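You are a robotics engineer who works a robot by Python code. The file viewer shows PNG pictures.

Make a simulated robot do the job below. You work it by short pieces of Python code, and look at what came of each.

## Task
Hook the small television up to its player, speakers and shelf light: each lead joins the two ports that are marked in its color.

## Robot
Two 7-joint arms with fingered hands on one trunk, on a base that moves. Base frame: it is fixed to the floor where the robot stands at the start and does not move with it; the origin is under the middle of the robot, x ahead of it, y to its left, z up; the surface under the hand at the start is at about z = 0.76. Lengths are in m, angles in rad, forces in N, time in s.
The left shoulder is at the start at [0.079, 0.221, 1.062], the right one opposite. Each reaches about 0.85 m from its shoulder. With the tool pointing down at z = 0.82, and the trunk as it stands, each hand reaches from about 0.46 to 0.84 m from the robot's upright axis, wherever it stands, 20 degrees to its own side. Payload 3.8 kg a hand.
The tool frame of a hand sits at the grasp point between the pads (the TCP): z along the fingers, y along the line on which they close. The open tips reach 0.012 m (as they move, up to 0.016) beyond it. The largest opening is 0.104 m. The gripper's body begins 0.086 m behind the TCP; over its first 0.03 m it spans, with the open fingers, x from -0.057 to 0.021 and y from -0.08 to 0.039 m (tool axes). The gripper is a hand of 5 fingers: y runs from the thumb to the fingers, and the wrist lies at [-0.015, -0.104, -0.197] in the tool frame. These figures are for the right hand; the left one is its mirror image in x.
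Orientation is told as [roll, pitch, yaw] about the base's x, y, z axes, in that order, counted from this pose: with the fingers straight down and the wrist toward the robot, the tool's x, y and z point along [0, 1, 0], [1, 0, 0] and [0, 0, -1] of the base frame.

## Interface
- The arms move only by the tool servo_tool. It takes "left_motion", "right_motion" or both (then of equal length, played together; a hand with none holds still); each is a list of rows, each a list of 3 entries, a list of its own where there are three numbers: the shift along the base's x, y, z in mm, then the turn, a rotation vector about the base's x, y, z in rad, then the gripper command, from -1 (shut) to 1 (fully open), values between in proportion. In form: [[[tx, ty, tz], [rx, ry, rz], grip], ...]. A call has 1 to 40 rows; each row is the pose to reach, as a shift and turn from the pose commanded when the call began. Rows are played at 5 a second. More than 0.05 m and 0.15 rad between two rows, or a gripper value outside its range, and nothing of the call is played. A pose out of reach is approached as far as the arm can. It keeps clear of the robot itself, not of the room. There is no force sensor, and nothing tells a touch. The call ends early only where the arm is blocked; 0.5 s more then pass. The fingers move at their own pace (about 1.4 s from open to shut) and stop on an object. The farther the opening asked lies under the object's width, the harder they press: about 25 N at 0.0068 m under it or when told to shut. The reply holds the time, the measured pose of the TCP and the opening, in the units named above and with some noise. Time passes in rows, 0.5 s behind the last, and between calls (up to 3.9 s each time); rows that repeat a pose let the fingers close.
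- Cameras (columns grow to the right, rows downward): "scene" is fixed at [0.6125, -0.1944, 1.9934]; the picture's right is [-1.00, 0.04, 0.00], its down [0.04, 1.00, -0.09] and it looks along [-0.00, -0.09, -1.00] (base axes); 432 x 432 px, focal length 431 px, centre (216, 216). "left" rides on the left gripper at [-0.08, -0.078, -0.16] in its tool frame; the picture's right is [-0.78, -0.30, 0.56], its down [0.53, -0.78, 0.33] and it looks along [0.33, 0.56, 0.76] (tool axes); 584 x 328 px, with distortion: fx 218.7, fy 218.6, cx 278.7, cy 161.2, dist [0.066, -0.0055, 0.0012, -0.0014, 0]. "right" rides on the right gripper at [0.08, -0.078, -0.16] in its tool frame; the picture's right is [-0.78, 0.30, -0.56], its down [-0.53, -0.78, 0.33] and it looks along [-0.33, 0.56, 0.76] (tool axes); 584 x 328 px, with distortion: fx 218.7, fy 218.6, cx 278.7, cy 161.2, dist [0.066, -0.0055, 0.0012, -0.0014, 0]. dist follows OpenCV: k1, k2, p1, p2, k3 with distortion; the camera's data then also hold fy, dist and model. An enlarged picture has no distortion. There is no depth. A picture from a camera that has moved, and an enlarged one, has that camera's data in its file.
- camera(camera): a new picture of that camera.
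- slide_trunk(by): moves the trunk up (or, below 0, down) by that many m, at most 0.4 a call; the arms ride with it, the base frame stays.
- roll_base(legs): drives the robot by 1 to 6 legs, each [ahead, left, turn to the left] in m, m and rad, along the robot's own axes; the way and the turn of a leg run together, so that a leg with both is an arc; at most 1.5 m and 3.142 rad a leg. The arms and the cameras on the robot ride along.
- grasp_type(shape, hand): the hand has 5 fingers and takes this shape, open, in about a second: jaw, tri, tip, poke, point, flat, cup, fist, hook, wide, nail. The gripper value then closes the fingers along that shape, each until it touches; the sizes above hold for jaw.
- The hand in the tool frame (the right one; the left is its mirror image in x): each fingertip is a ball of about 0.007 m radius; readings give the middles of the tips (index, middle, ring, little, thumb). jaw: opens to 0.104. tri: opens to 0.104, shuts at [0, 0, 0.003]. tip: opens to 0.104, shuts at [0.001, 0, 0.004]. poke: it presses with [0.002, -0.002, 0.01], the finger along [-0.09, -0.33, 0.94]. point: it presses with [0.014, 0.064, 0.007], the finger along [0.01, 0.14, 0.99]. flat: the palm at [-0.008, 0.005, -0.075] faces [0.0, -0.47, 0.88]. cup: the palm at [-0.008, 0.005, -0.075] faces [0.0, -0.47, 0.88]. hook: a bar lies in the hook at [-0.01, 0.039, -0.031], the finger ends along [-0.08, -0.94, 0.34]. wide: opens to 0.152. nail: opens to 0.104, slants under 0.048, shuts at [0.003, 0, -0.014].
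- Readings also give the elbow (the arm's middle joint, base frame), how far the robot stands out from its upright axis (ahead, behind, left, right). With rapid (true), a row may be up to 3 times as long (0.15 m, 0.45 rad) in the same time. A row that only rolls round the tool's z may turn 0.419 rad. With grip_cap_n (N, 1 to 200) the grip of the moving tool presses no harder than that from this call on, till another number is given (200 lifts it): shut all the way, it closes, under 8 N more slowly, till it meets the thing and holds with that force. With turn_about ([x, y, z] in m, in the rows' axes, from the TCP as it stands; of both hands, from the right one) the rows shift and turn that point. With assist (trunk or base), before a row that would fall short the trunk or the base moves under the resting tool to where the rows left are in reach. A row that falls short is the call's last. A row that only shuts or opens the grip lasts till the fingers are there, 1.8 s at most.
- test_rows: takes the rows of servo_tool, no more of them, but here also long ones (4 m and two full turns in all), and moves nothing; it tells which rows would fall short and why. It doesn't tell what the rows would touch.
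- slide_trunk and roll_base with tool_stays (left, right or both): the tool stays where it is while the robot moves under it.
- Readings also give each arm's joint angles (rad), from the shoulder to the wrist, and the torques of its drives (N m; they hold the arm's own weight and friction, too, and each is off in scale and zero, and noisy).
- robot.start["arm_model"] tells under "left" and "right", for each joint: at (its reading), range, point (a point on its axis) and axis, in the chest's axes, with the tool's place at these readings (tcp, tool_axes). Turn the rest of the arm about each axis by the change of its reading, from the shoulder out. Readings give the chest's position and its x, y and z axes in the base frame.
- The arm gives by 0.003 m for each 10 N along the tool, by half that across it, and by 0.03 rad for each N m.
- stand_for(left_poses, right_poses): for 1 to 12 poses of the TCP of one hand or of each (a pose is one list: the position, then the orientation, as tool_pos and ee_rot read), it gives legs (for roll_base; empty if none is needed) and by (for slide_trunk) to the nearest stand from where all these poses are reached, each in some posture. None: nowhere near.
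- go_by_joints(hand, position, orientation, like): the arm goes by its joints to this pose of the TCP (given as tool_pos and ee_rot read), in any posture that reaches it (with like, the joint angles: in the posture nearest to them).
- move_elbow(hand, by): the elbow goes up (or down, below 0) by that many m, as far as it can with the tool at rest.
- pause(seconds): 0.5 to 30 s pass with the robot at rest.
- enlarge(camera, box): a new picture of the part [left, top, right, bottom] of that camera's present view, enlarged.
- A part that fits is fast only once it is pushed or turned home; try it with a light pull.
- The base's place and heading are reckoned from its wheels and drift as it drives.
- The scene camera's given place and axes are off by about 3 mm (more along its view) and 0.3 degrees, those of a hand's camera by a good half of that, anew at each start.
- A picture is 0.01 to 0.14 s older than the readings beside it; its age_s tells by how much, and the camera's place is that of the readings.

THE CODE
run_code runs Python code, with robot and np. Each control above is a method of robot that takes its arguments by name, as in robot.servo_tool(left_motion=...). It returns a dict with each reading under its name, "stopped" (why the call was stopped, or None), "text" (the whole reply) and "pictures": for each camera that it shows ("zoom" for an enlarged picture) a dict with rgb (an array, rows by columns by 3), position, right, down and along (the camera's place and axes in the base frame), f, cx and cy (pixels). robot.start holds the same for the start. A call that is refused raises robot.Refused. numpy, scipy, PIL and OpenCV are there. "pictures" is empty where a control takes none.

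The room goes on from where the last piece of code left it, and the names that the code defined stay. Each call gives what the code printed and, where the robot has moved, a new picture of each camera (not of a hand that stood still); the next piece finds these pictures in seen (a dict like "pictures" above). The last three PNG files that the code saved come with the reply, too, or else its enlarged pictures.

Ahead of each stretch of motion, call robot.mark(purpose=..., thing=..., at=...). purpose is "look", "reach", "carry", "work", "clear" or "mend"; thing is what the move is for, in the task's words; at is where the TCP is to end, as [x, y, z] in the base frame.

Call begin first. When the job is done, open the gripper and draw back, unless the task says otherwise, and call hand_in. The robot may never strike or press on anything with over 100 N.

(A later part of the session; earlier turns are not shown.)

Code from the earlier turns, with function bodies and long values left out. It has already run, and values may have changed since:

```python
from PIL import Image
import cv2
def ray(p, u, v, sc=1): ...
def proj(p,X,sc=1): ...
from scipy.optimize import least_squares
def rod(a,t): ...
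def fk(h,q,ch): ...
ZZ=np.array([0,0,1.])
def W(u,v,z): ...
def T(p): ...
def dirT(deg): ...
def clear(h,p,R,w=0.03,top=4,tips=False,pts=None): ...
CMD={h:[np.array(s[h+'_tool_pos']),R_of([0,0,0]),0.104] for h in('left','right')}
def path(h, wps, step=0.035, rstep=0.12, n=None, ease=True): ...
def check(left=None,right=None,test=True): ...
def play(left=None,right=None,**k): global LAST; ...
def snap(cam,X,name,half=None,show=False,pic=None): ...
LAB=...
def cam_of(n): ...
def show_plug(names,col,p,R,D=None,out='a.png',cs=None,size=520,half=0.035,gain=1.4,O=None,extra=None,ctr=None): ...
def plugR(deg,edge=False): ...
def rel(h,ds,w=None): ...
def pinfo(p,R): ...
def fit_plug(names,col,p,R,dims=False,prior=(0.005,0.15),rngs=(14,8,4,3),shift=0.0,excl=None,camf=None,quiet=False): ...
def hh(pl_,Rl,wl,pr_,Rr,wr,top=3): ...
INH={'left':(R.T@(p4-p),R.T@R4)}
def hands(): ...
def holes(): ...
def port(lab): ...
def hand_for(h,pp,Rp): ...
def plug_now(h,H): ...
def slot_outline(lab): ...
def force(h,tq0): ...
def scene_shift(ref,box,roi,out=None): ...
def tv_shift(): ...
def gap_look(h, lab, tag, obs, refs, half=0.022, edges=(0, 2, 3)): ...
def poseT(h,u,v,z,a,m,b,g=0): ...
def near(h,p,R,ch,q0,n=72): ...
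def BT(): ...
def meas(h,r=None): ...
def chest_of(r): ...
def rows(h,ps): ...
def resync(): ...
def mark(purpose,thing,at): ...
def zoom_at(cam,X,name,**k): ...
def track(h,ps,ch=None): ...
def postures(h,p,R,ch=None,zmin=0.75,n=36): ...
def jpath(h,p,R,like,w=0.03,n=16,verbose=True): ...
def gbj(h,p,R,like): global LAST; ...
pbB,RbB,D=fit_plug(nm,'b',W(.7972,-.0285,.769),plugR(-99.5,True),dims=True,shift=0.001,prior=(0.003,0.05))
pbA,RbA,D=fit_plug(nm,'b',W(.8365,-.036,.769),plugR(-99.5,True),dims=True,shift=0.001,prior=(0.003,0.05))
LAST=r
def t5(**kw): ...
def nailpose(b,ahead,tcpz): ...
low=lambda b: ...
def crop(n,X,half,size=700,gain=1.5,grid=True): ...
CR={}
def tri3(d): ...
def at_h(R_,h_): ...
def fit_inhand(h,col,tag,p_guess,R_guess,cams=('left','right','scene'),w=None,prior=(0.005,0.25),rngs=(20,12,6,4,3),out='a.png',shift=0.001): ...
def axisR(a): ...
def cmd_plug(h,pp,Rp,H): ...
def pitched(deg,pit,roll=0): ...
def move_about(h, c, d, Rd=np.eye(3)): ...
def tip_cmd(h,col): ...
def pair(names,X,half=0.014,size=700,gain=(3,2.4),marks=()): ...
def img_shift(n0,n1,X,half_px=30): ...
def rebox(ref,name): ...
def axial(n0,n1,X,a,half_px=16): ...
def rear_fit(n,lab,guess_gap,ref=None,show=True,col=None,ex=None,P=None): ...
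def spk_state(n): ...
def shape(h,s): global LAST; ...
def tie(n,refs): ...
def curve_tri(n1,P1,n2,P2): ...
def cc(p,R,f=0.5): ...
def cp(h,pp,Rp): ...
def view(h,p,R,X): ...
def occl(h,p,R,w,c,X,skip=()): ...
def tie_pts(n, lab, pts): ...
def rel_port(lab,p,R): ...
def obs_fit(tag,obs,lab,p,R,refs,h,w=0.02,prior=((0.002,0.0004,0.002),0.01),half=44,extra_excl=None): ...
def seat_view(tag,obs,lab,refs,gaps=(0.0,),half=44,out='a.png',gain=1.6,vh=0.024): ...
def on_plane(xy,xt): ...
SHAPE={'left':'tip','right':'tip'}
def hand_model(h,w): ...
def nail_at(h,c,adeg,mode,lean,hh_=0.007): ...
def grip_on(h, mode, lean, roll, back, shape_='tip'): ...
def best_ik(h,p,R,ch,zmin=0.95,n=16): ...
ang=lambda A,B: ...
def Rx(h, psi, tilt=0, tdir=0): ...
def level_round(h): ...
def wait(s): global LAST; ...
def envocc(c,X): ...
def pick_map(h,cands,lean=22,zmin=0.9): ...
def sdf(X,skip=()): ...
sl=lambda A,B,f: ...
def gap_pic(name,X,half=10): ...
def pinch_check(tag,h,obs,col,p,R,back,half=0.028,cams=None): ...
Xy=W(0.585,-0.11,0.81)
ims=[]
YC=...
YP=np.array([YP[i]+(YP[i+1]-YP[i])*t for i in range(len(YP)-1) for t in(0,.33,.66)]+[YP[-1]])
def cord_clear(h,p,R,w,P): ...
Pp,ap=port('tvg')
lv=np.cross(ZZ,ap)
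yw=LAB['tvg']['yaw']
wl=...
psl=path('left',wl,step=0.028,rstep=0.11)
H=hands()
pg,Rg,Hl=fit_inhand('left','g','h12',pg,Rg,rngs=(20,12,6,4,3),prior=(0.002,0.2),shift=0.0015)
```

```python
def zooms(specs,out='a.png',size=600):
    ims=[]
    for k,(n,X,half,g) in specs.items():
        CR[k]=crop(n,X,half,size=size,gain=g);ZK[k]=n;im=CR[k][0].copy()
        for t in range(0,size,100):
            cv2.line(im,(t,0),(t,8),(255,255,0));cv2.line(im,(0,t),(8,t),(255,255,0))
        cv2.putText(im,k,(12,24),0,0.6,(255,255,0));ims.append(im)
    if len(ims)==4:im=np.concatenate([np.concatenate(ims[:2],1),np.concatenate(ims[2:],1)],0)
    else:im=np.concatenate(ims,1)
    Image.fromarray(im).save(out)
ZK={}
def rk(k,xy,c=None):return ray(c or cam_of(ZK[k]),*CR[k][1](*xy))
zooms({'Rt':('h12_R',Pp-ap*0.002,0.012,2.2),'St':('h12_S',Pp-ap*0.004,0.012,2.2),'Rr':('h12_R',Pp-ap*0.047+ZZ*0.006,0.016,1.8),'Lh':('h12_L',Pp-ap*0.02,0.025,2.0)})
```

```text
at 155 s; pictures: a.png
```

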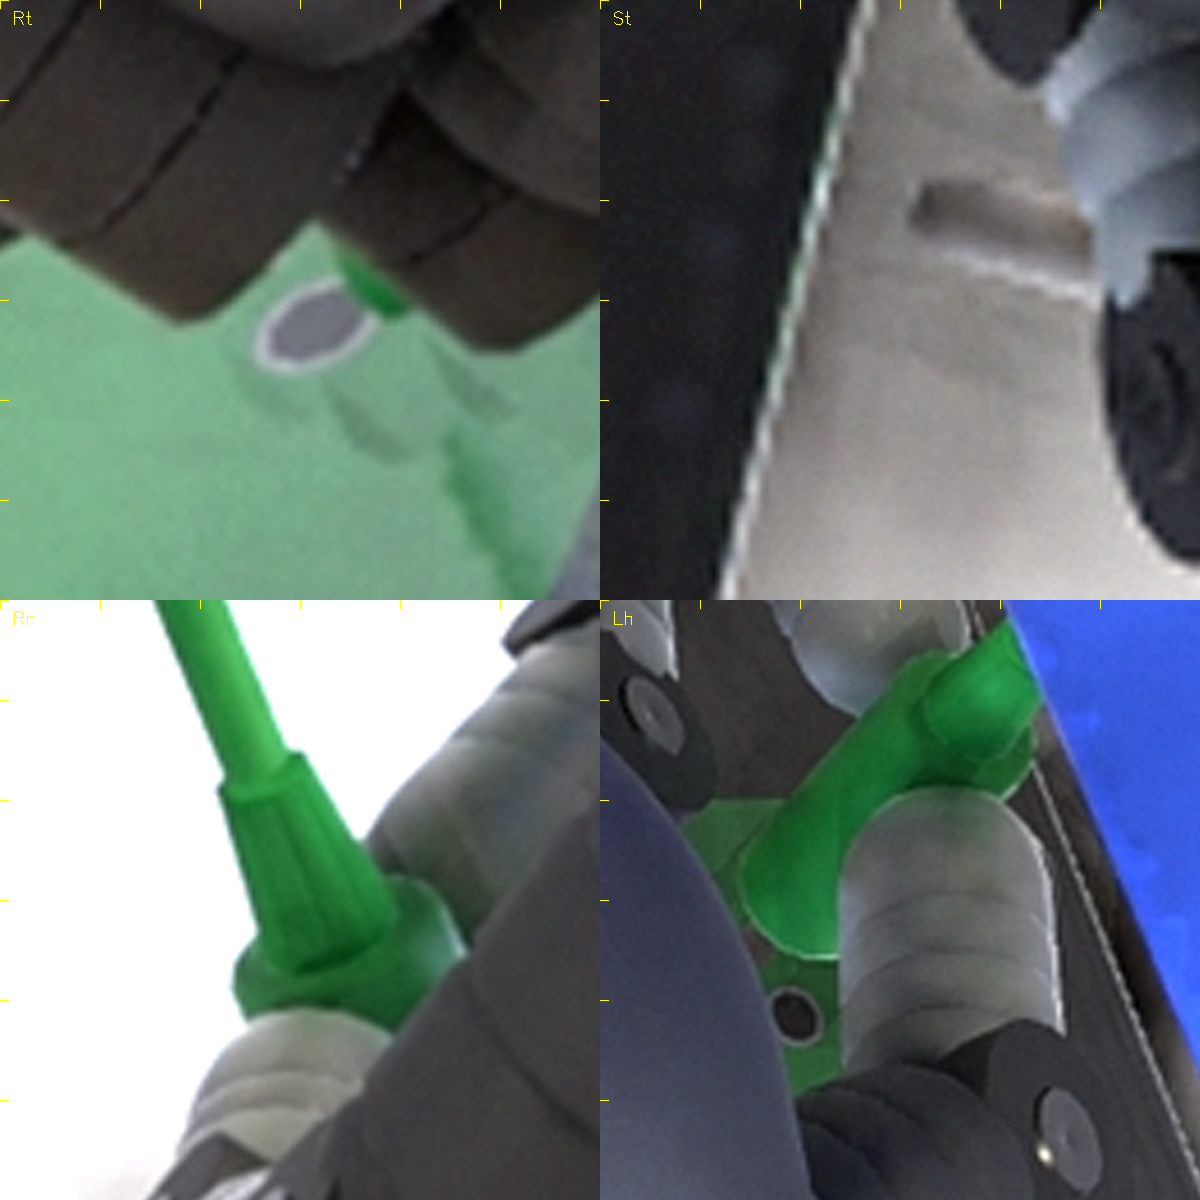

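```python
def tie_pt(k,xy,X):
    c=cam_of(ZK[k]);d=CR[k][1](*xy)-proj(c,X)[0];c['cx']+=d[0];c['cy']+=d[1];print(k,'tie px',np.round(d,1));return c
def solve_axis(obs,p0,a0):
    # obs: (camera, pixel, s along the axis from the body front, sigma px)
    def un(x):a=a0+np.cross(a0,ZZ)*x[3]+ZZ*x[4];return p0+x[:3]*0.001,a/np.linalg.norm(a)
    def res(x):
        p,a=un(x);return np.concatenate([(proj(c,p+a*s)[0]-uv)/sg for c,uv,s,sg in obs])
    o=least_squares(res,np.zeros(5));print('res',np.round(o.fun,1));return un(o.x)
cR=tie_pt('Rt',(315,327),Pp);cL=tie_pt('Lh',(195,417),Pp);cS=cam_of('h12_S');B=lambda k,xy:CR[k][1](*xy)
obs=[(cR,B('Rt',(396,313)),0.0133,0.7),(cS,B('St',(308,218)),0.0133,1.0),(cR,B('Rr',(335,335)),-0.0276,1.5),(cR,B('Rr',(262,172)),-0.038,2.0),(cL,B('Lh',(372,122)),-0.0276,1.5),(cL,B('Lh',(205,297)),0,1.5)]
p,a=solve_axis(obs,Pp-ap*0.02,ap);pg,Rg=p,axisR(a);tip=rel_port('tvg',pg,Rg)
pc_,Rc_,_=CMD['left'];print('axis in hand',np.round(Rc_.T@a,3),'front in hand (cmd)',np.round(1000*Rc_.T@(pg-pc_),1))
```

```text
Rt tie px [-0.5 -1.3]
Lh tie px [0.3 0.4]
res [-0.2 -2.2 -0.6 -1.6 -0.3  0.9  0.   0.4 -0.7  1.3  0.4  0.2]
tip-port mm [-3.37 -3.21  6.2 ] front [-16.65  -2.48   6.55] rot deg [ 0.   1.5 -3.1]
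axis in hand [0.903 0.025 0.429] front in hand (cmd) [18.6 -0.7 -2. ]
at 155 s; pictures: none, as the robot has not moved
```

```python
INH['left']=(Rc_.T@(pg-pc_),Rc_.T@Rg)
wp=move_about('left',tip,(Pp-ap*0.002)-tip,rod(ZZ,np.radians(3.0)))
play(left=path('left',[wp],step=0.004))
tq0=np.array(LAST['left_joint torques'])
snap('right',Pp-ap*0.01,'h13_R');snap('left',Pp-ap*0.01,'h13_L',half=70);snap('scene',Pp-ap*0.01,'h13_S',half=16)
zooms({'Rt':('h13_R',Pp-ap*0.002,0.012,2.2),'St':('h13_S',Pp-ap*0.004,0.012,2.2),'Rr':('h13_R',Pp-ap*0.047,0.016,1.8),'Lh':('h13_L',Pp-ap*0.02,0.025,2.0)})
print(np.round(CR['St'][2](np.array([Pp,Pp-ap*0.002,Pp-ap*0.008]))),np.round(CR['Rt'][2](np.array([Pp,Pp-ap*0.002]))),np.round(CR['Lh'][2](np.array([Pp,Pp-ap*0.0153,Pp-ap*0.0429]))),np.round(CR['Rr'][2](np.array([Pp-ap*0.0429,Pp-ap*0.0533]))))
```

```text
left T [ 0.6097 -0.096   0.7912] err mm [ 1.  -0.   1.1] rot [-0.22   0.446  0.466] w 0.0069 q [ 1.21  0.89 -1.12  1.96  1.05 -0.93 -0.4 ] elb [0.42 0.32 0.96]
[[202. 276.]
 [251. 288.]
 [397. 323.]] [[319. 337.]
 [300. 299.]] [[193. 406.]
 [273. 326.]
 [439. 160.]] [[331. 361.]
 [251. 203.]]
at 156 s; pictures: scene, left, a.png
```

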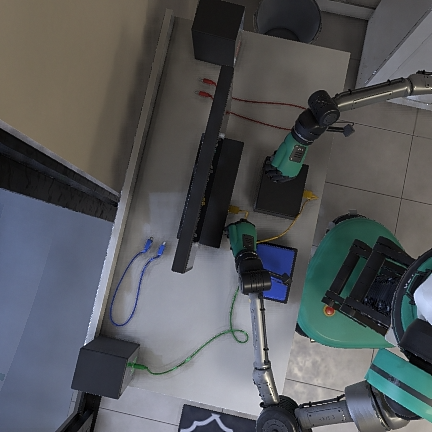

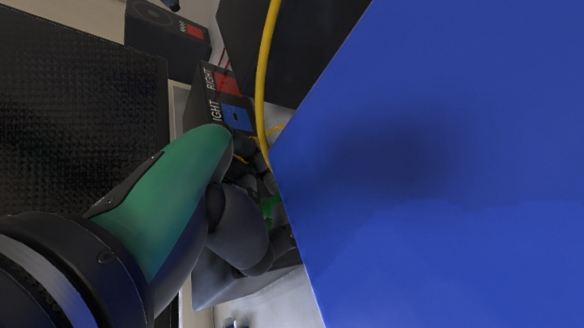

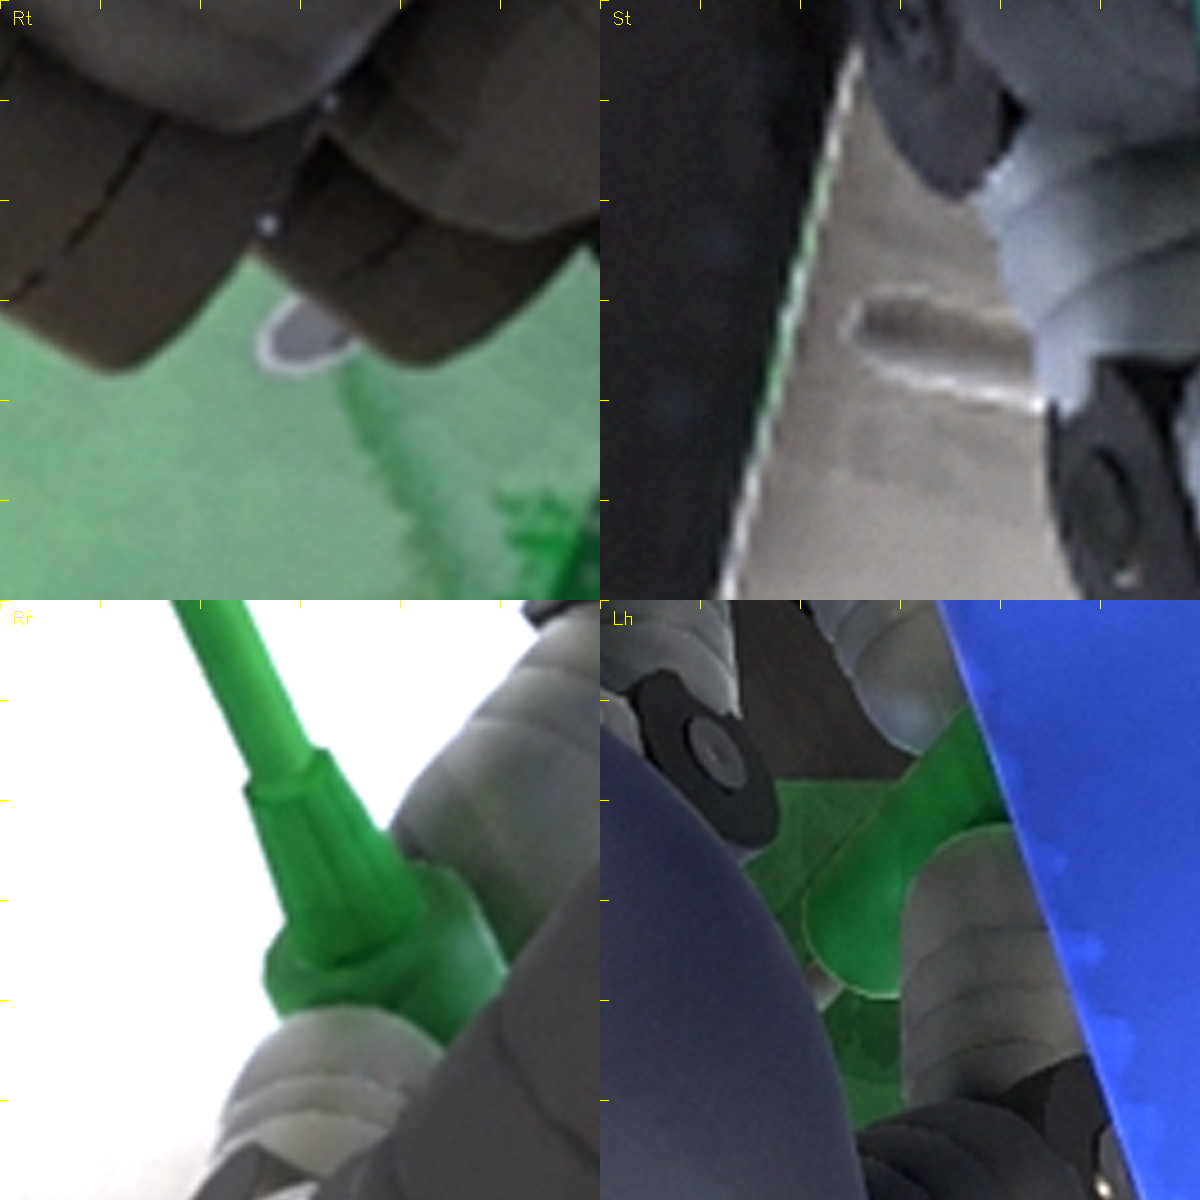

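```python
cR=tie_pt('Rt',(314,327),Pp);cS=cam_of('h13_S')
CR['h13_L']=CR['Lh'];cL=tie_pts('h13_L','tvg',[(1,240,180),(1,280,181)]) if True else None
obs=[(cS,B('St',(242,325)),0.0133,1.0),(cS,B('St',(420,352)),0.0133-0.0072,1.5),(cR,B('Rr',(366,330)),-0.0276,1.2),(cR,B('Rr',(286,170)),-0.038,1.5),(cL,B('Lh',(272,333)),0,1.5),(cL,B('Lh',(224,386)),0.009,2.5)]
p,a=solve_axis(obs,Pp-ap*0.015,ap);pg,Rg=p,axisR(a);tip=rel_port('tvg',pg,Rg)
```

```text
Rt tie px [-0.6 -1.3]
h13_L tie px [-0.0026 -1.4892] [ 0.1 -0.1]
res [ 0.3 -0.7 -0.2  1.5 -0.4  0.3  0.5  0.3 -0.3  0.3  0.  -0.3]
tip-port mm [-2.03  1.38  0.34] front [-15.32   1.44   0.76] rot deg [ 0.   1.8 -0.3]
at 156 s; pictures: none, as the robot has not moved
```

```python
d0=-lv*0.0013-ZZ*0.0002
ps=[move_about('left',tip,d0+ap*s,rod(lv,-np.radians(k))) for s,k in((0.0003,0),(0.003,0.6),(0.006,1.4),(0.009,2.2))]
mark('work','green plug into television',ps[-1][0]+ap*0.006)
play(left=ps)
print(force('left',tq0),LAST['left_fingertips'])
snap('right',Pp-ap*0.01,'h14_R');snap('left',Pp-ap*0.01,'h14_L',half=70);snap('scene',Pp-ap*0.01,'h14_S',half=16)
zooms({'Rt':('h14_R',Pp+ZZ*0.02,0.035,2.2),'St':('h14_S',Pp-ap*0.004,0.024,2.2),'Rr':('h14_R',Pp-ap*0.038,0.016,1.8),'Lh':('h14_L',Pp-ap*0.02,0.025,2.0)})
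print(np.round(CR['Rr'][2](np.array([Pp-ap*0.0339,Pp-ap*0.0443]))))
```

```text
left T [ 0.6169 -0.0984  0.7896] err mm [-1.1 -0.8  0.8] rot [-0.232  0.45   0.45 ] w 0.0069 q [ 1.2   0.88 -1.12  1.95  1.01 -0.91 -0.4 ] elb [0.42 0.31 0.95]
(array([2.9, 0.2, 0.1]), array([ 0.71,  0.91,  0.76, -0.98, -0.63,  0.23, -0.06])) [[-0.0041, 0.0089, -0.014], [0.0083, -0.003, -0.0584], [0.0249, -0.005, -0.0656], [0.0371, -0.006, -0.0703], [-0.0033, -0.0127, -0.0152]]
[[330. 360.]
 [252. 205.]]
at 157 s; pictures: scene, left, a.png
```

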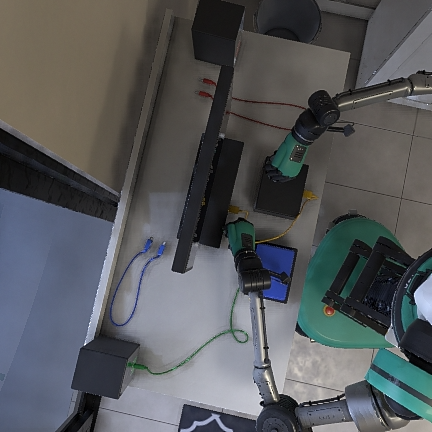

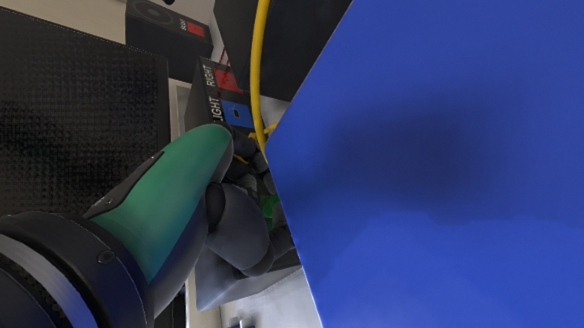

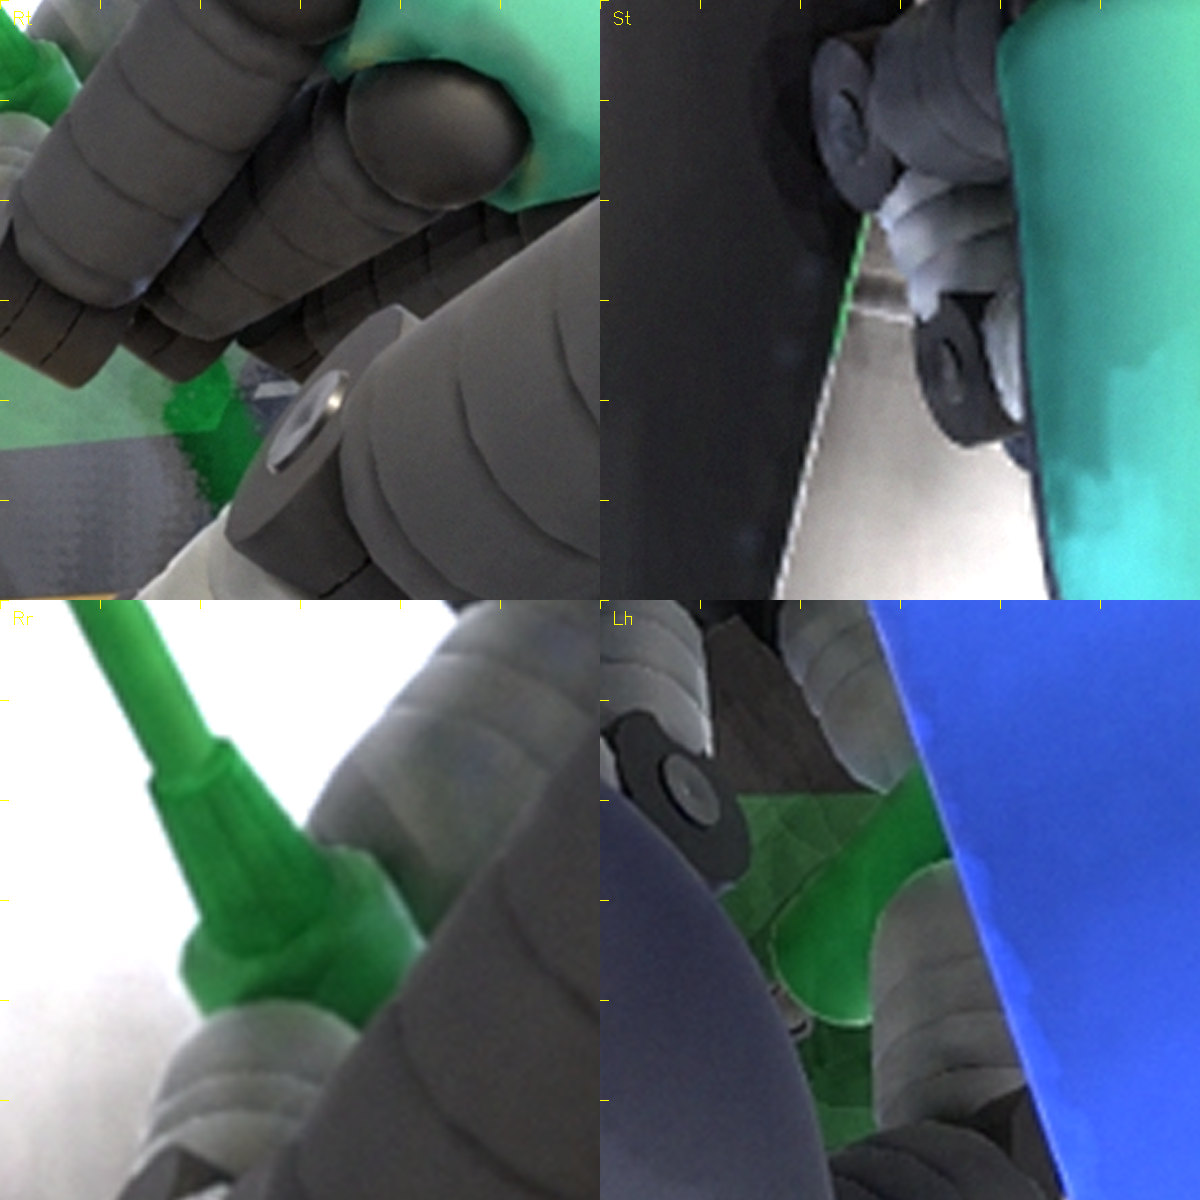

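```python
up=ZZ*0.8+lv*0.3
play(left=rel('left',[up+ap*2,up+ap*5,up+ap*8,up+ap*10]),grip_cap_n=18)
print(force('left',tq0),LAST['left_fingertips'])
snap('right',Pp-ap*0.01,'h15_R');snap('left',Pp-ap*0.01,'h15_L',half=70);snap('scene',Pp-ap*0.01,'h15_S',half=16)
zooms({'Rt':('h15_R',Pp+ZZ*0.02,0.035,2.2),'St':('h15_S',Pp-ap*0.004,0.024,2.2),'Rr':('h15_R',Pp-ap*0.032,0.016,1.8),'Lh':('h15_L',Pp-ap*0.02,0.025,2.0)})
print(np.round(CR['Rr'][2](np.array([Pp-ap*0.0276,Pp-ap*0.038]))))
```

```text
left T [ 0.6219 -0.0996  0.7897] err mm [-6.1 -2.   0.1] rot [-0.232  0.454  0.451] w 0.0054 q [ 1.21  0.87 -1.12  1.92  1.03 -0.91 -0.42] elb [0.42 0.31 0.95]
(array([12.4, -3.2,  0. ]), array([ 3.93,  1.6 ,  2.91, -3.72, -1.79,  0.89, -0.26])) [[-0.004, 0.0083, -0.0136], [0.008, -0.003, -0.059], [0.0258, -0.0039, -0.0659], [0.0371, -0.006, -0.0703], [-0.0037, -0.0128, -0.0145]]
[[332. 364.]
 [254. 210.]]
at 158 s; pictures: scene, left, a.png
```

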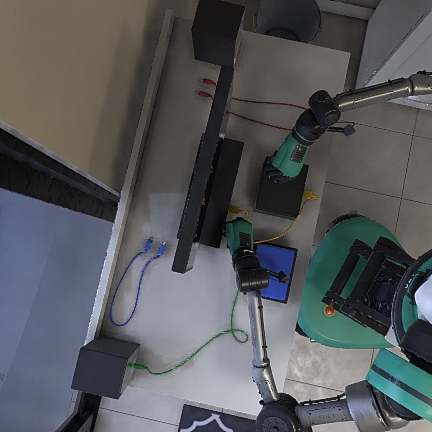

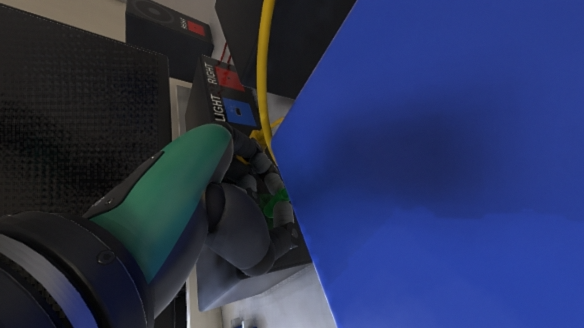

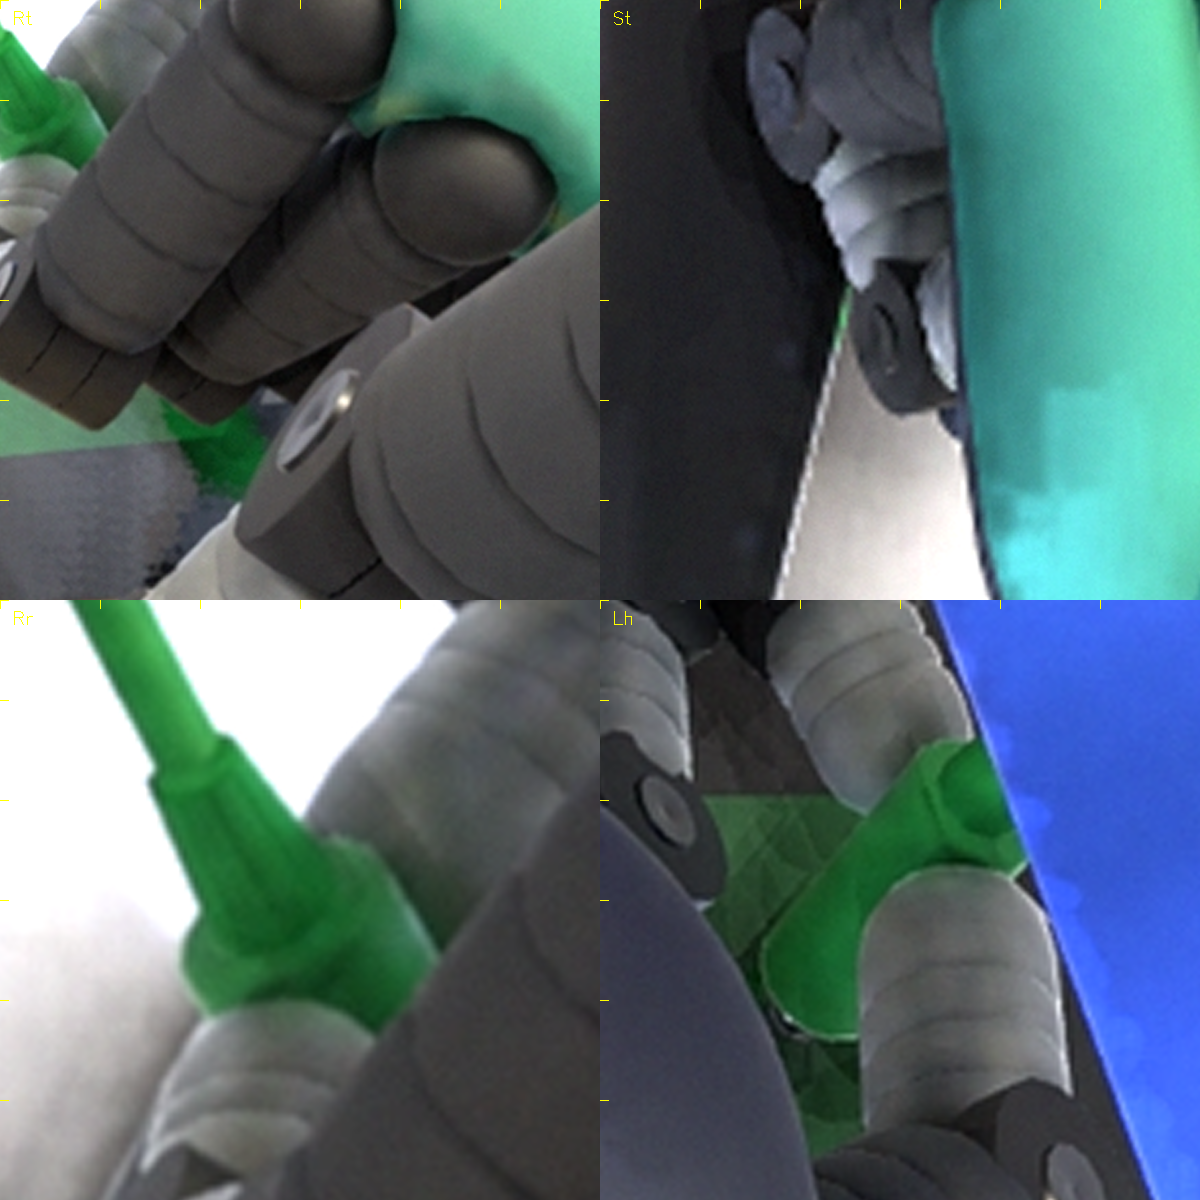

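```python
p,R,w=CMD['left'];p1=p-ap*0.006;p2=p1-ap*0.0125-ZZ*0.0013+lv*0.0008
print(clear('left',p2,R,0.016,3))
ps=[(p1,R,0.0),(p1,R,0.016),(p1-ap*0.005,R,0.016),(p2,R,0.016),(p2,R,0.016),(p2,R,0.003)]
play(left=ps,grip_cap_n=25);tq0=np.array(LAST['left_joint torques'])
print(LAST['left_fingertips'])
snap('right',Pp-ap*0.02,'h16_R');snap('left',Pp-ap*0.01,'h16_L',half=70);snap('scene',Pp-ap*0.01,'h16_S',half=16)
zooms({'Rt':('h16_R',Pp-ap*0.02,0.035,1.8),'St':('h16_S',Pp-ap*0.004,0.024,2.2),'Lh':('h16_L',Pp-ap*0.02,0.025,2.0)})
```

```text
[(6, 'lens', 'palm'), (7, 'light', 'thumb'), (9, 'yplug', 'index')]
left T [ 0.6081 -0.0981  0.7879] err mm [-1.4 -1.8 -0.4] rot [-0.236  0.451  0.454] w 0.0035 q [ 1.19  0.89 -1.12  1.98  0.99 -0.92 -0.38] elb [0.42 0.32 0.95]
[[-0.0037, 0.0071, -0.0136], [0.0078, -0.0043, -0.0532], [0.025, -0.0075, -0.0614], [0.0351, -0.0088, -0.0679], [-0.0036, -0.0094, -0.0154]]
at 161 s; pictures: scene, left, a.png
```

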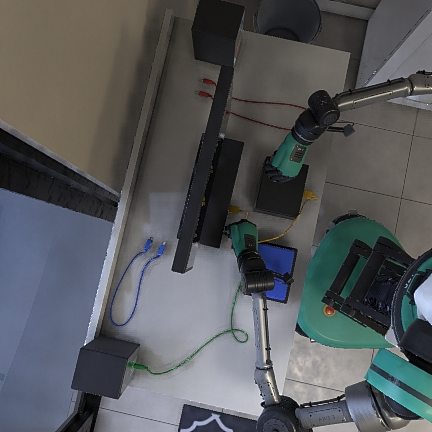

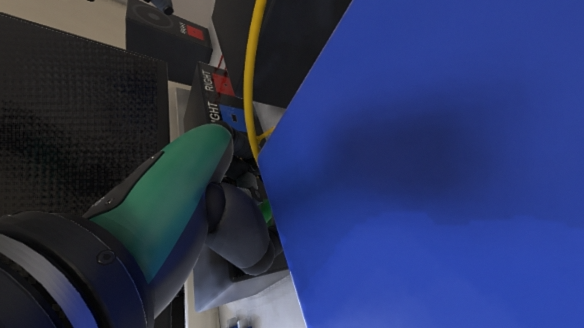

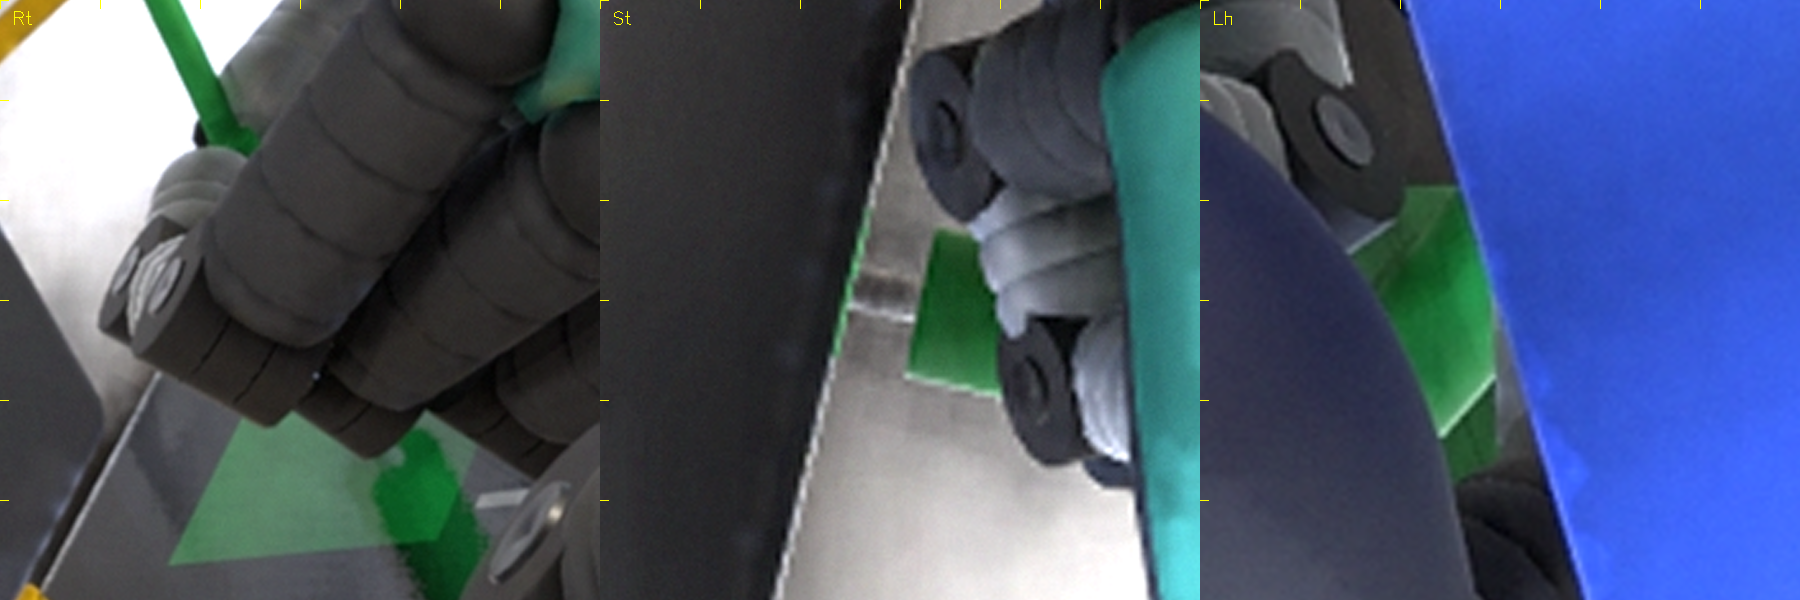

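```python
play(left=rel('left',[ap*3+lv*0.3,ap*7+lv*0.6,ap*11+lv*1.0,ap*14+lv*1.5]))
print(force('left',tq0),LAST['left_fingertips'])
snap('right',Pp-ap*0.02,'h17_R');snap('left',Pp-ap*0.01,'h17_L',half=70);snap('scene',Pp-ap*0.01,'h17_S',half=16)
zooms({'Rt':('h17_R',Pp-ap*0.02,0.035,1.8),'St':('h17_S',Pp-ap*0.004,0.024,2.2),'Lh':('h17_L',Pp-ap*0.02,0.025,2.0)})
```

```text
left T [ 0.617  -0.0976  0.7883] err mm [-6.6 -2.5  0. ] rot [-0.232  0.454  0.45 ] w 0.0045 q [ 1.22  0.89 -1.14  1.94  1.02 -0.9  -0.41] elb [0.42 0.31 0.95]
(array([12.4, -1.7, -0. ]), array([ 3.38,  2.37,  3.26, -4.12, -1.93,  0.62, -0.33])) [[-0.0037, 0.0061, -0.0153], [0.0084, -0.0022, -0.053], [0.0249, -0.0057, -0.0611], [0.0372, -0.0078, -0.0677], [-0.0025, -0.0113, -0.0149]]
at 163 s; pictures: scene, left, a.png
```

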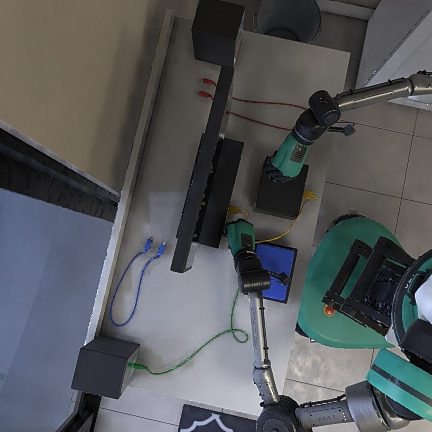

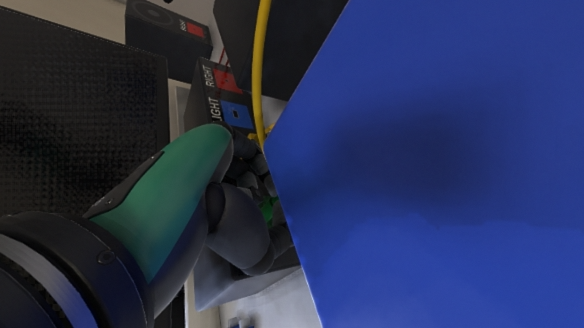

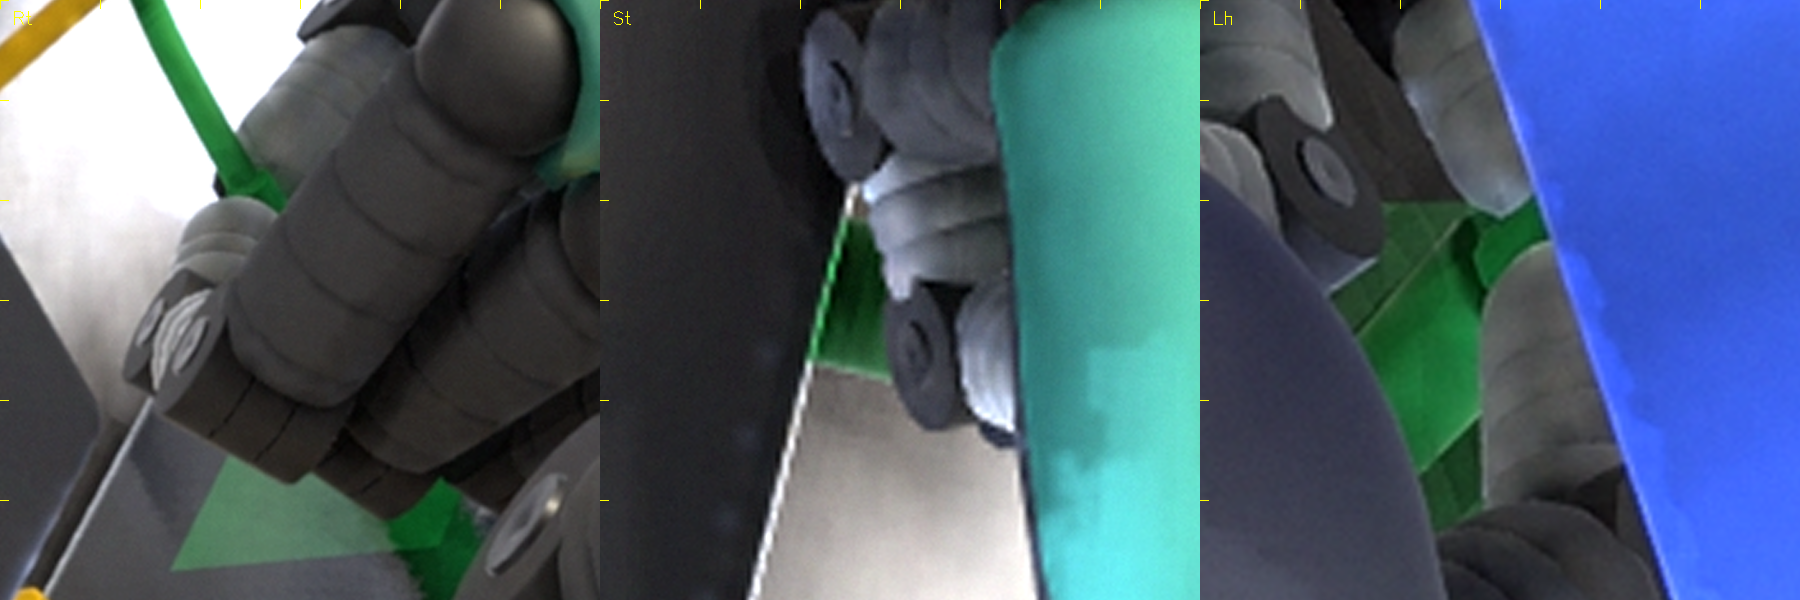

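```python
tv_shift()
snap('scene',Pp,'h17_g',half=8)
zooms({'a':('h17_g',Pp,0.012,2.6),'b':('h16_S',Pp,0.012,2.6)},size=700)
```

```text
TV left corner (array([2.05, 0.06]), 0.992) screen top corner (array([ 3.37, -0.12]), 0.993) right corner (array([0.22, 0.4 ]), 0.986)
at 163 s; pictures: a.png
```

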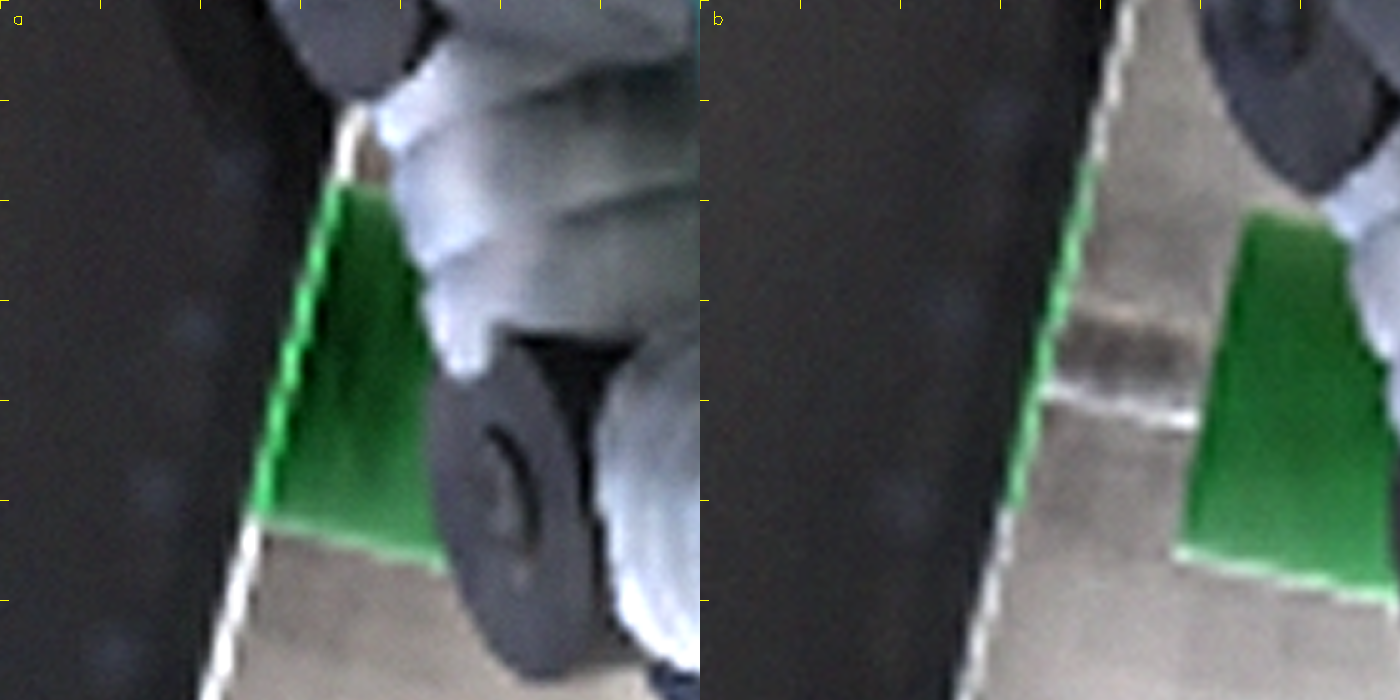

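```python
p,R,w=CMD['left'];p1=p-ap*0.007-lv*0.0015
mark('work','light pull on green plug',p1-ap*0.005)
play(left=[(p1,R,0.003),(p1,R,0.0)],grip_cap_n=18);print(LAST['left_fingertips'])
tq1=np.array(LAST['left_joint torques'])
play(left=rel('left',[-ap*2.5,-ap*5]))
print(force('left',tq1),force('left',tq0)[0],LAST['left_fingertips'])
snap('scene',Pp,'h18_g',half=8);snap('right',Pp-ap*0.02,'h18_R')
zooms({'a':('h18_g',Pp,0.012,2.6),'Rt':('h18_R',Pp-ap*0.02,0.035,1.8)},size=700)
```

```text
left T [ 0.6163 -0.0963  0.7882] err mm [-0.3  0.1 -0.1] rot [-0.236  0.449  0.453] w 0.0013 q [ 1.21  0.89 -1.14  1.95  1.01 -0.9  -0.39] elb [0.42 0.31 0.95]
[[-0.0054, 0.005, -0.0148], [0.0083, -0.0012, -0.058], [0.0243, -0.0046, -0.065], [0.037, -0.0053, -0.0701], [-0.0035, -0.0095, -0.0157]]
left T [ 0.6141 -0.0973  0.7888] err mm [ 2.6 -1.   0.5] rot [-0.235  0.452  0.456] w 0.0001 q [ 1.21  0.89 -1.13  1.96  1.   -0.91 -0.38] elb [0.42 0.32 0.96]
(array([-6.6,  2. ,  0.7]), array([-1.94, -0.57, -1.25,  2.2 ,  0.83,  0.  ,  0.17])) [-4.6 -0.8  0.5] [[-0.0075, 0.005, -0.0128], [0.0076, -0.003, -0.0589], [0.0248, -0.0035, -0.0665], [0.0376, -0.0058, -0.0706], [-0.0009, -0.0104, -0.0157]]
at 164 s; pictures: scene, left, a.png
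```

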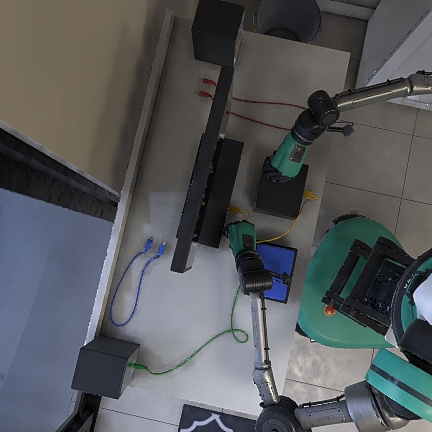

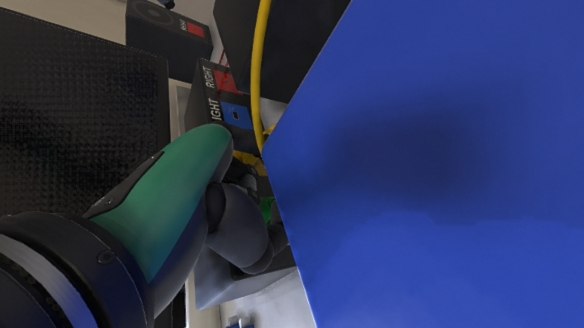

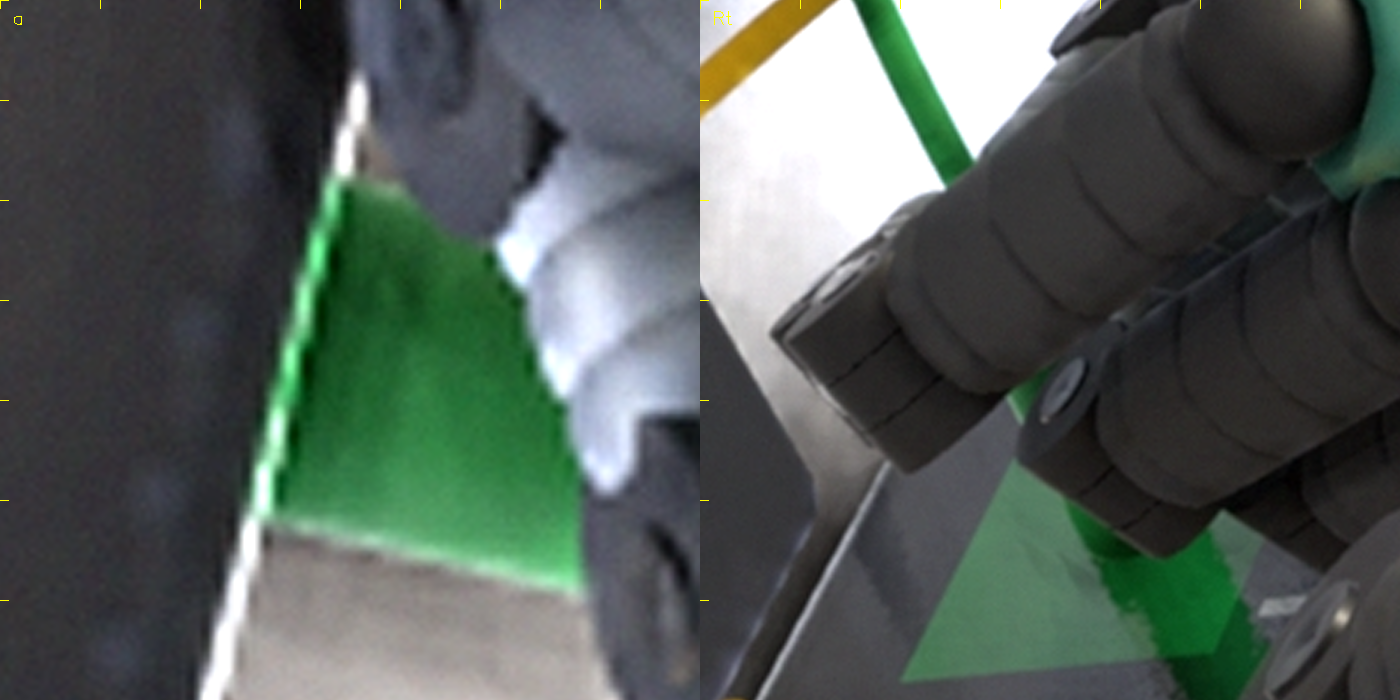

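```python
SHAPE['left']='tip';SHAPE['right']='tip';ch=chest_of(LAST)
print(pinfo(pbA,RbA),pinfo(pbB,RbB))
def giver(lean,back,off):
    p,R=grip_on('left','I',lean,0,back);return p+ZZ*off,R
for lg,bg,off in((45,0.023,0.003),(48,0.023,0.003),(50,0.023,0.003),(50,0.0235,0.002)):
    g=giver(lg,bg,off)
    for lr,br in((18,0.0105),(22,0.0095),(22,0.0105),(25,0.0105)):
        r=grip_on('right','L',lr,90,br);print(lg,bg,off,'|',lr,br,hh(*g,0.011,*r,0.019,1),hh(*g,0.011,*r,0.030,1),hh(*g,0.022,*r,0.019,1))
Pb,ab=port('tvb')
for lr,br in((18,0.0105),(22,0.0095),(22,0.0105),(25,0.0105)):
    r=grip_on('right','L',lr,0,br);Rp=plugR(-1.7);print('TV',lr,br,[clear('right',Pb-ab*b+Rp@r[0],Rp@r[1],0.019,2) for b in(-0.0015,0.012)])
Rb=axisR(dirT(-101));pb=pbB.copy()
for lg in(45,48,50):
    g=giver(lg,0.023,0.003);p_,R_=pb+Rb@g[0],Rb@g[1];b=best_ik('left',p_,R_,ch,0.95,24);print('pick',lg,round(b[0],2),np.round(b[1],2),np.round(T(b[2]),2),clear('left',p_,R_,0.022,4,pts=fk('left',b[1],ch)[2]))
```

```text
front [ 0.8375 -0.0361  0.7704] yaw -101.1 pitch -0.6 roll 88.7 front [ 0.799  -0.0279  0.7697] yaw -101.6 pitch 0.7 roll 95.4
45 0.023 0.003 | 18 0.0105 [(('thumb', 'index'), 2)] [(('thumb', 'index'), 2)] [(('thumb', 'index'), 0)]
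45 0.023 0.003 | 22 0.0095 [(('thumb', 'index'), 0)] [(('thumb', 'index'), 0)] [(('thumb', 'index'), -2)]
45 0.023 0.003 | 22 0.0105 [(('thumb', 'index'), -1)] [(('thumb', 'index'), -1)] [(('thumb', 'index'), -3)]
45 0.023 0.003 | 25 0.0105 [(('thumb', 'index'), -3)] [(('thumb', 'index'), -3)] [(('thumb', 'index'), -5)]
48 0.023 0.003 | 18 0.0105 [(('thumb', 'index'), 3)] [(('thumb', 'index'), 3)] [(('thumb', 'index'), 2)]
48 0.023 0.003 | 22 0.0095 [(('thumb', 'index'), 1)] [(('thumb', 'index'), 1)] [(('thumb', 'index'), 0)]
48 0.023 0.003 | 22 0.0105 [(('thumb', 'index'), 0)] [(('thumb', 'index'), 1)] [(('thumb', 'index'), -1)]
48 0.023 0.003 | 25 0.0105 [(('thumb', 'index'), -2)] [(('thumb', 'index'), -1)] [(('thumb', 'index'), -3)]
50 0.023 0.003 | 18 0.0105 [(('thumb', 'index'), 4)] [(('thumb', 'index'), 4)] [(('thumb', 'index'), 3)]
50 0.023 0.003 | 22 0.0095 [(('thumb', 'index'), 2)] [(('thumb', 'index'), 2)] [(('thumb', 'index'), 1)]
50 0.023 0.003 | 22 0.0105 [(('thumb', 'index'), 1)] [(('thumb', 'index'), 2)] [(('thumb', 'index'), 0)]
50 0.023 0.003 | 25 0.0105 [(('thumb', 'index'), -1)] [(('thumb', 'index'), 0)] [(('thumb', 'index'), -2)]
50 0.0235 0.002 | 18 0.0105 [(('thumb', 'index'), 5)] [(('thumb', 'index'), 5)] [(('thumb', 'index'), 3)]
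50 0.0235 0.002 | 22 0.0095 [(('thumb', 'index'), 3)] [(('thumb', 'index'), 3)] [(('thumb', 'index'), 1)]
50 0.0235 0.002 | 22 0.0105 [(('thumb', 'index'), 2)] [(('thumb', 'index'), 2)] [(('thumb', 'index'), 1)]
50 0.0235 0.002 | 25 0.0105 [(('thumb', 'index'), 0)] [(('thumb', 'index'), 0)] [(('thumb', 'index'), -1)]
TV 18 0.0105 [[(2, 'tvbase', 'ttip'), (25, 'yplug', 'index')], [(7, 'tvbase', 'ring'), (21, 'player', 'thumb')]]
TV 22 0.0095 [[(0, 'tvbase', 'ttip'), (25, 'yplug', 'index')], [(9, 'tvbase', 'ring'), (17, 'player', 'thumb')]]
TV 22 0.0105 [[(1, 'tvbase', 'ttip'), (25, 'yplug', 'index')], [(10, 'tvbase', 'ring'), (17, 'player', 'thumb')]]
TV 25 0.0105 [[(1, 'tvbase', 'ttip'), (23, 'player', 'thumb')], [(12, 'tvbase', 'ring'), (14, 'player', 'thumb')]]
pick 45 0.98 [ 1.26  0.82 -1.09  1.08  1.88 -0.62  0.2 ] [0.43 0.29 0.96] [(11, 'table', 'little'), (34, 'screen', 'cam'), (49, 'tvbase', 'ttip'), (58, 'rim', 'mid')]
pick 48 0.88 [ 1.24  0.82 -1.09  1.05  1.98 -0.62  0.13] [0.43 0.29 0.96] [(8, 'table', 'little'), (44, 'screen', 'cam'), (49, 'tvbase', 'ttip'), (54, 'Lspk', 'wrist')]
pick 50 0.81 [ 1.24  0.81 -1.09  1.03  2.05 -0.62  0.08] [0.43 0.29 0.95] [(6, 'table', 'little'), (49, 'tvbase', 'ttip'), (50, 'Lspk', 'wrist'), (50, 'screen', 'cam')]
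at 164 s; pictures: none, as the robot has not moved
```

```python
snap('scene',pbB,'i0_s')
p,R,D=fit_plug(['i0_s'],'b',pbB,RbB,rngs=(10,6,4,3),prior=((0.003,0.0005,0.003),(0.05,0.03,0.1)));print(pinfo(p,R));show_plug(['i0_s'],'b',p,R,O=fit_plug.O,half=0.05,size=600)
gL=giver(49,0.023,0.003);Rb=axisR(dirT(-101.5));pPk,RPk=p+Rb@gL[0],Rb@gL[1]
SHAPE['left']='nail'
p,R,w=CMD['left'];pre=pPk+ZZ*0.04-Rb[:,0]*0.025
wl=[(p+ap*0.002+ZZ*0.03,R,0.024),(W(0.615,-0.04,0.875),sl(R,RPk,0.12),0.024),(W(0.65,0.08,0.87),sl(R,RPk,0.45),0.024),(W(0.75,0.10,0.845),sl(R,RPk,0.85),0.024),(pre,RPk,0.024)]
psl=path('left',wl,step=0.04,rstep=0.135);check(left=psl);o=track('left',psl)
print([x[2][0] for x in o]);SHAPE['left']='tip';print(clear('left',pre,RPk,0.104,3,True));SHAPE['left']='nail'
```

```text
fit {'i0_s': (69, 0.09)} shifts [0. 0.] sd mm [0.26 0.5  0.13] deg [0.4 0.5 1.8]
front [ 0.7999 -0.0279  0.7697] yaw -101.2 pitch -0.6 roll 95.6
left 19 rows; min clear ((19, 'lens', 'thumb'), 0)
every row is in reach
left fingertips at the last pose, as now bent (base frame): [[0.8, -0.175, 0.829], [0.813, -0.131, 0.848], [0.819, -0.116, 0.84], [0.823, -0.105, 0.834], [0.789, -0.163, 0.826]]
left track: unreachable [] min margin 0.45 max jump 0.33 min clear (19, 'lens', 'thumb') end elbow [0.44 0.31 1.  ] q [ 1.49  0.91 -1.43  1.06  2.32 -0.61  0.02]
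[19, 29, 43, 39, 33, 25, 33, 25, 21, 27, 36, 47, 59, 61, 49, 43, 38, 28, 29]
[(29, 'Lspk', 'wrist'), (37, 'rim', 'index'), (44, 'table', 'ttip')]
at 164 s; pictures: scene, a.png
```

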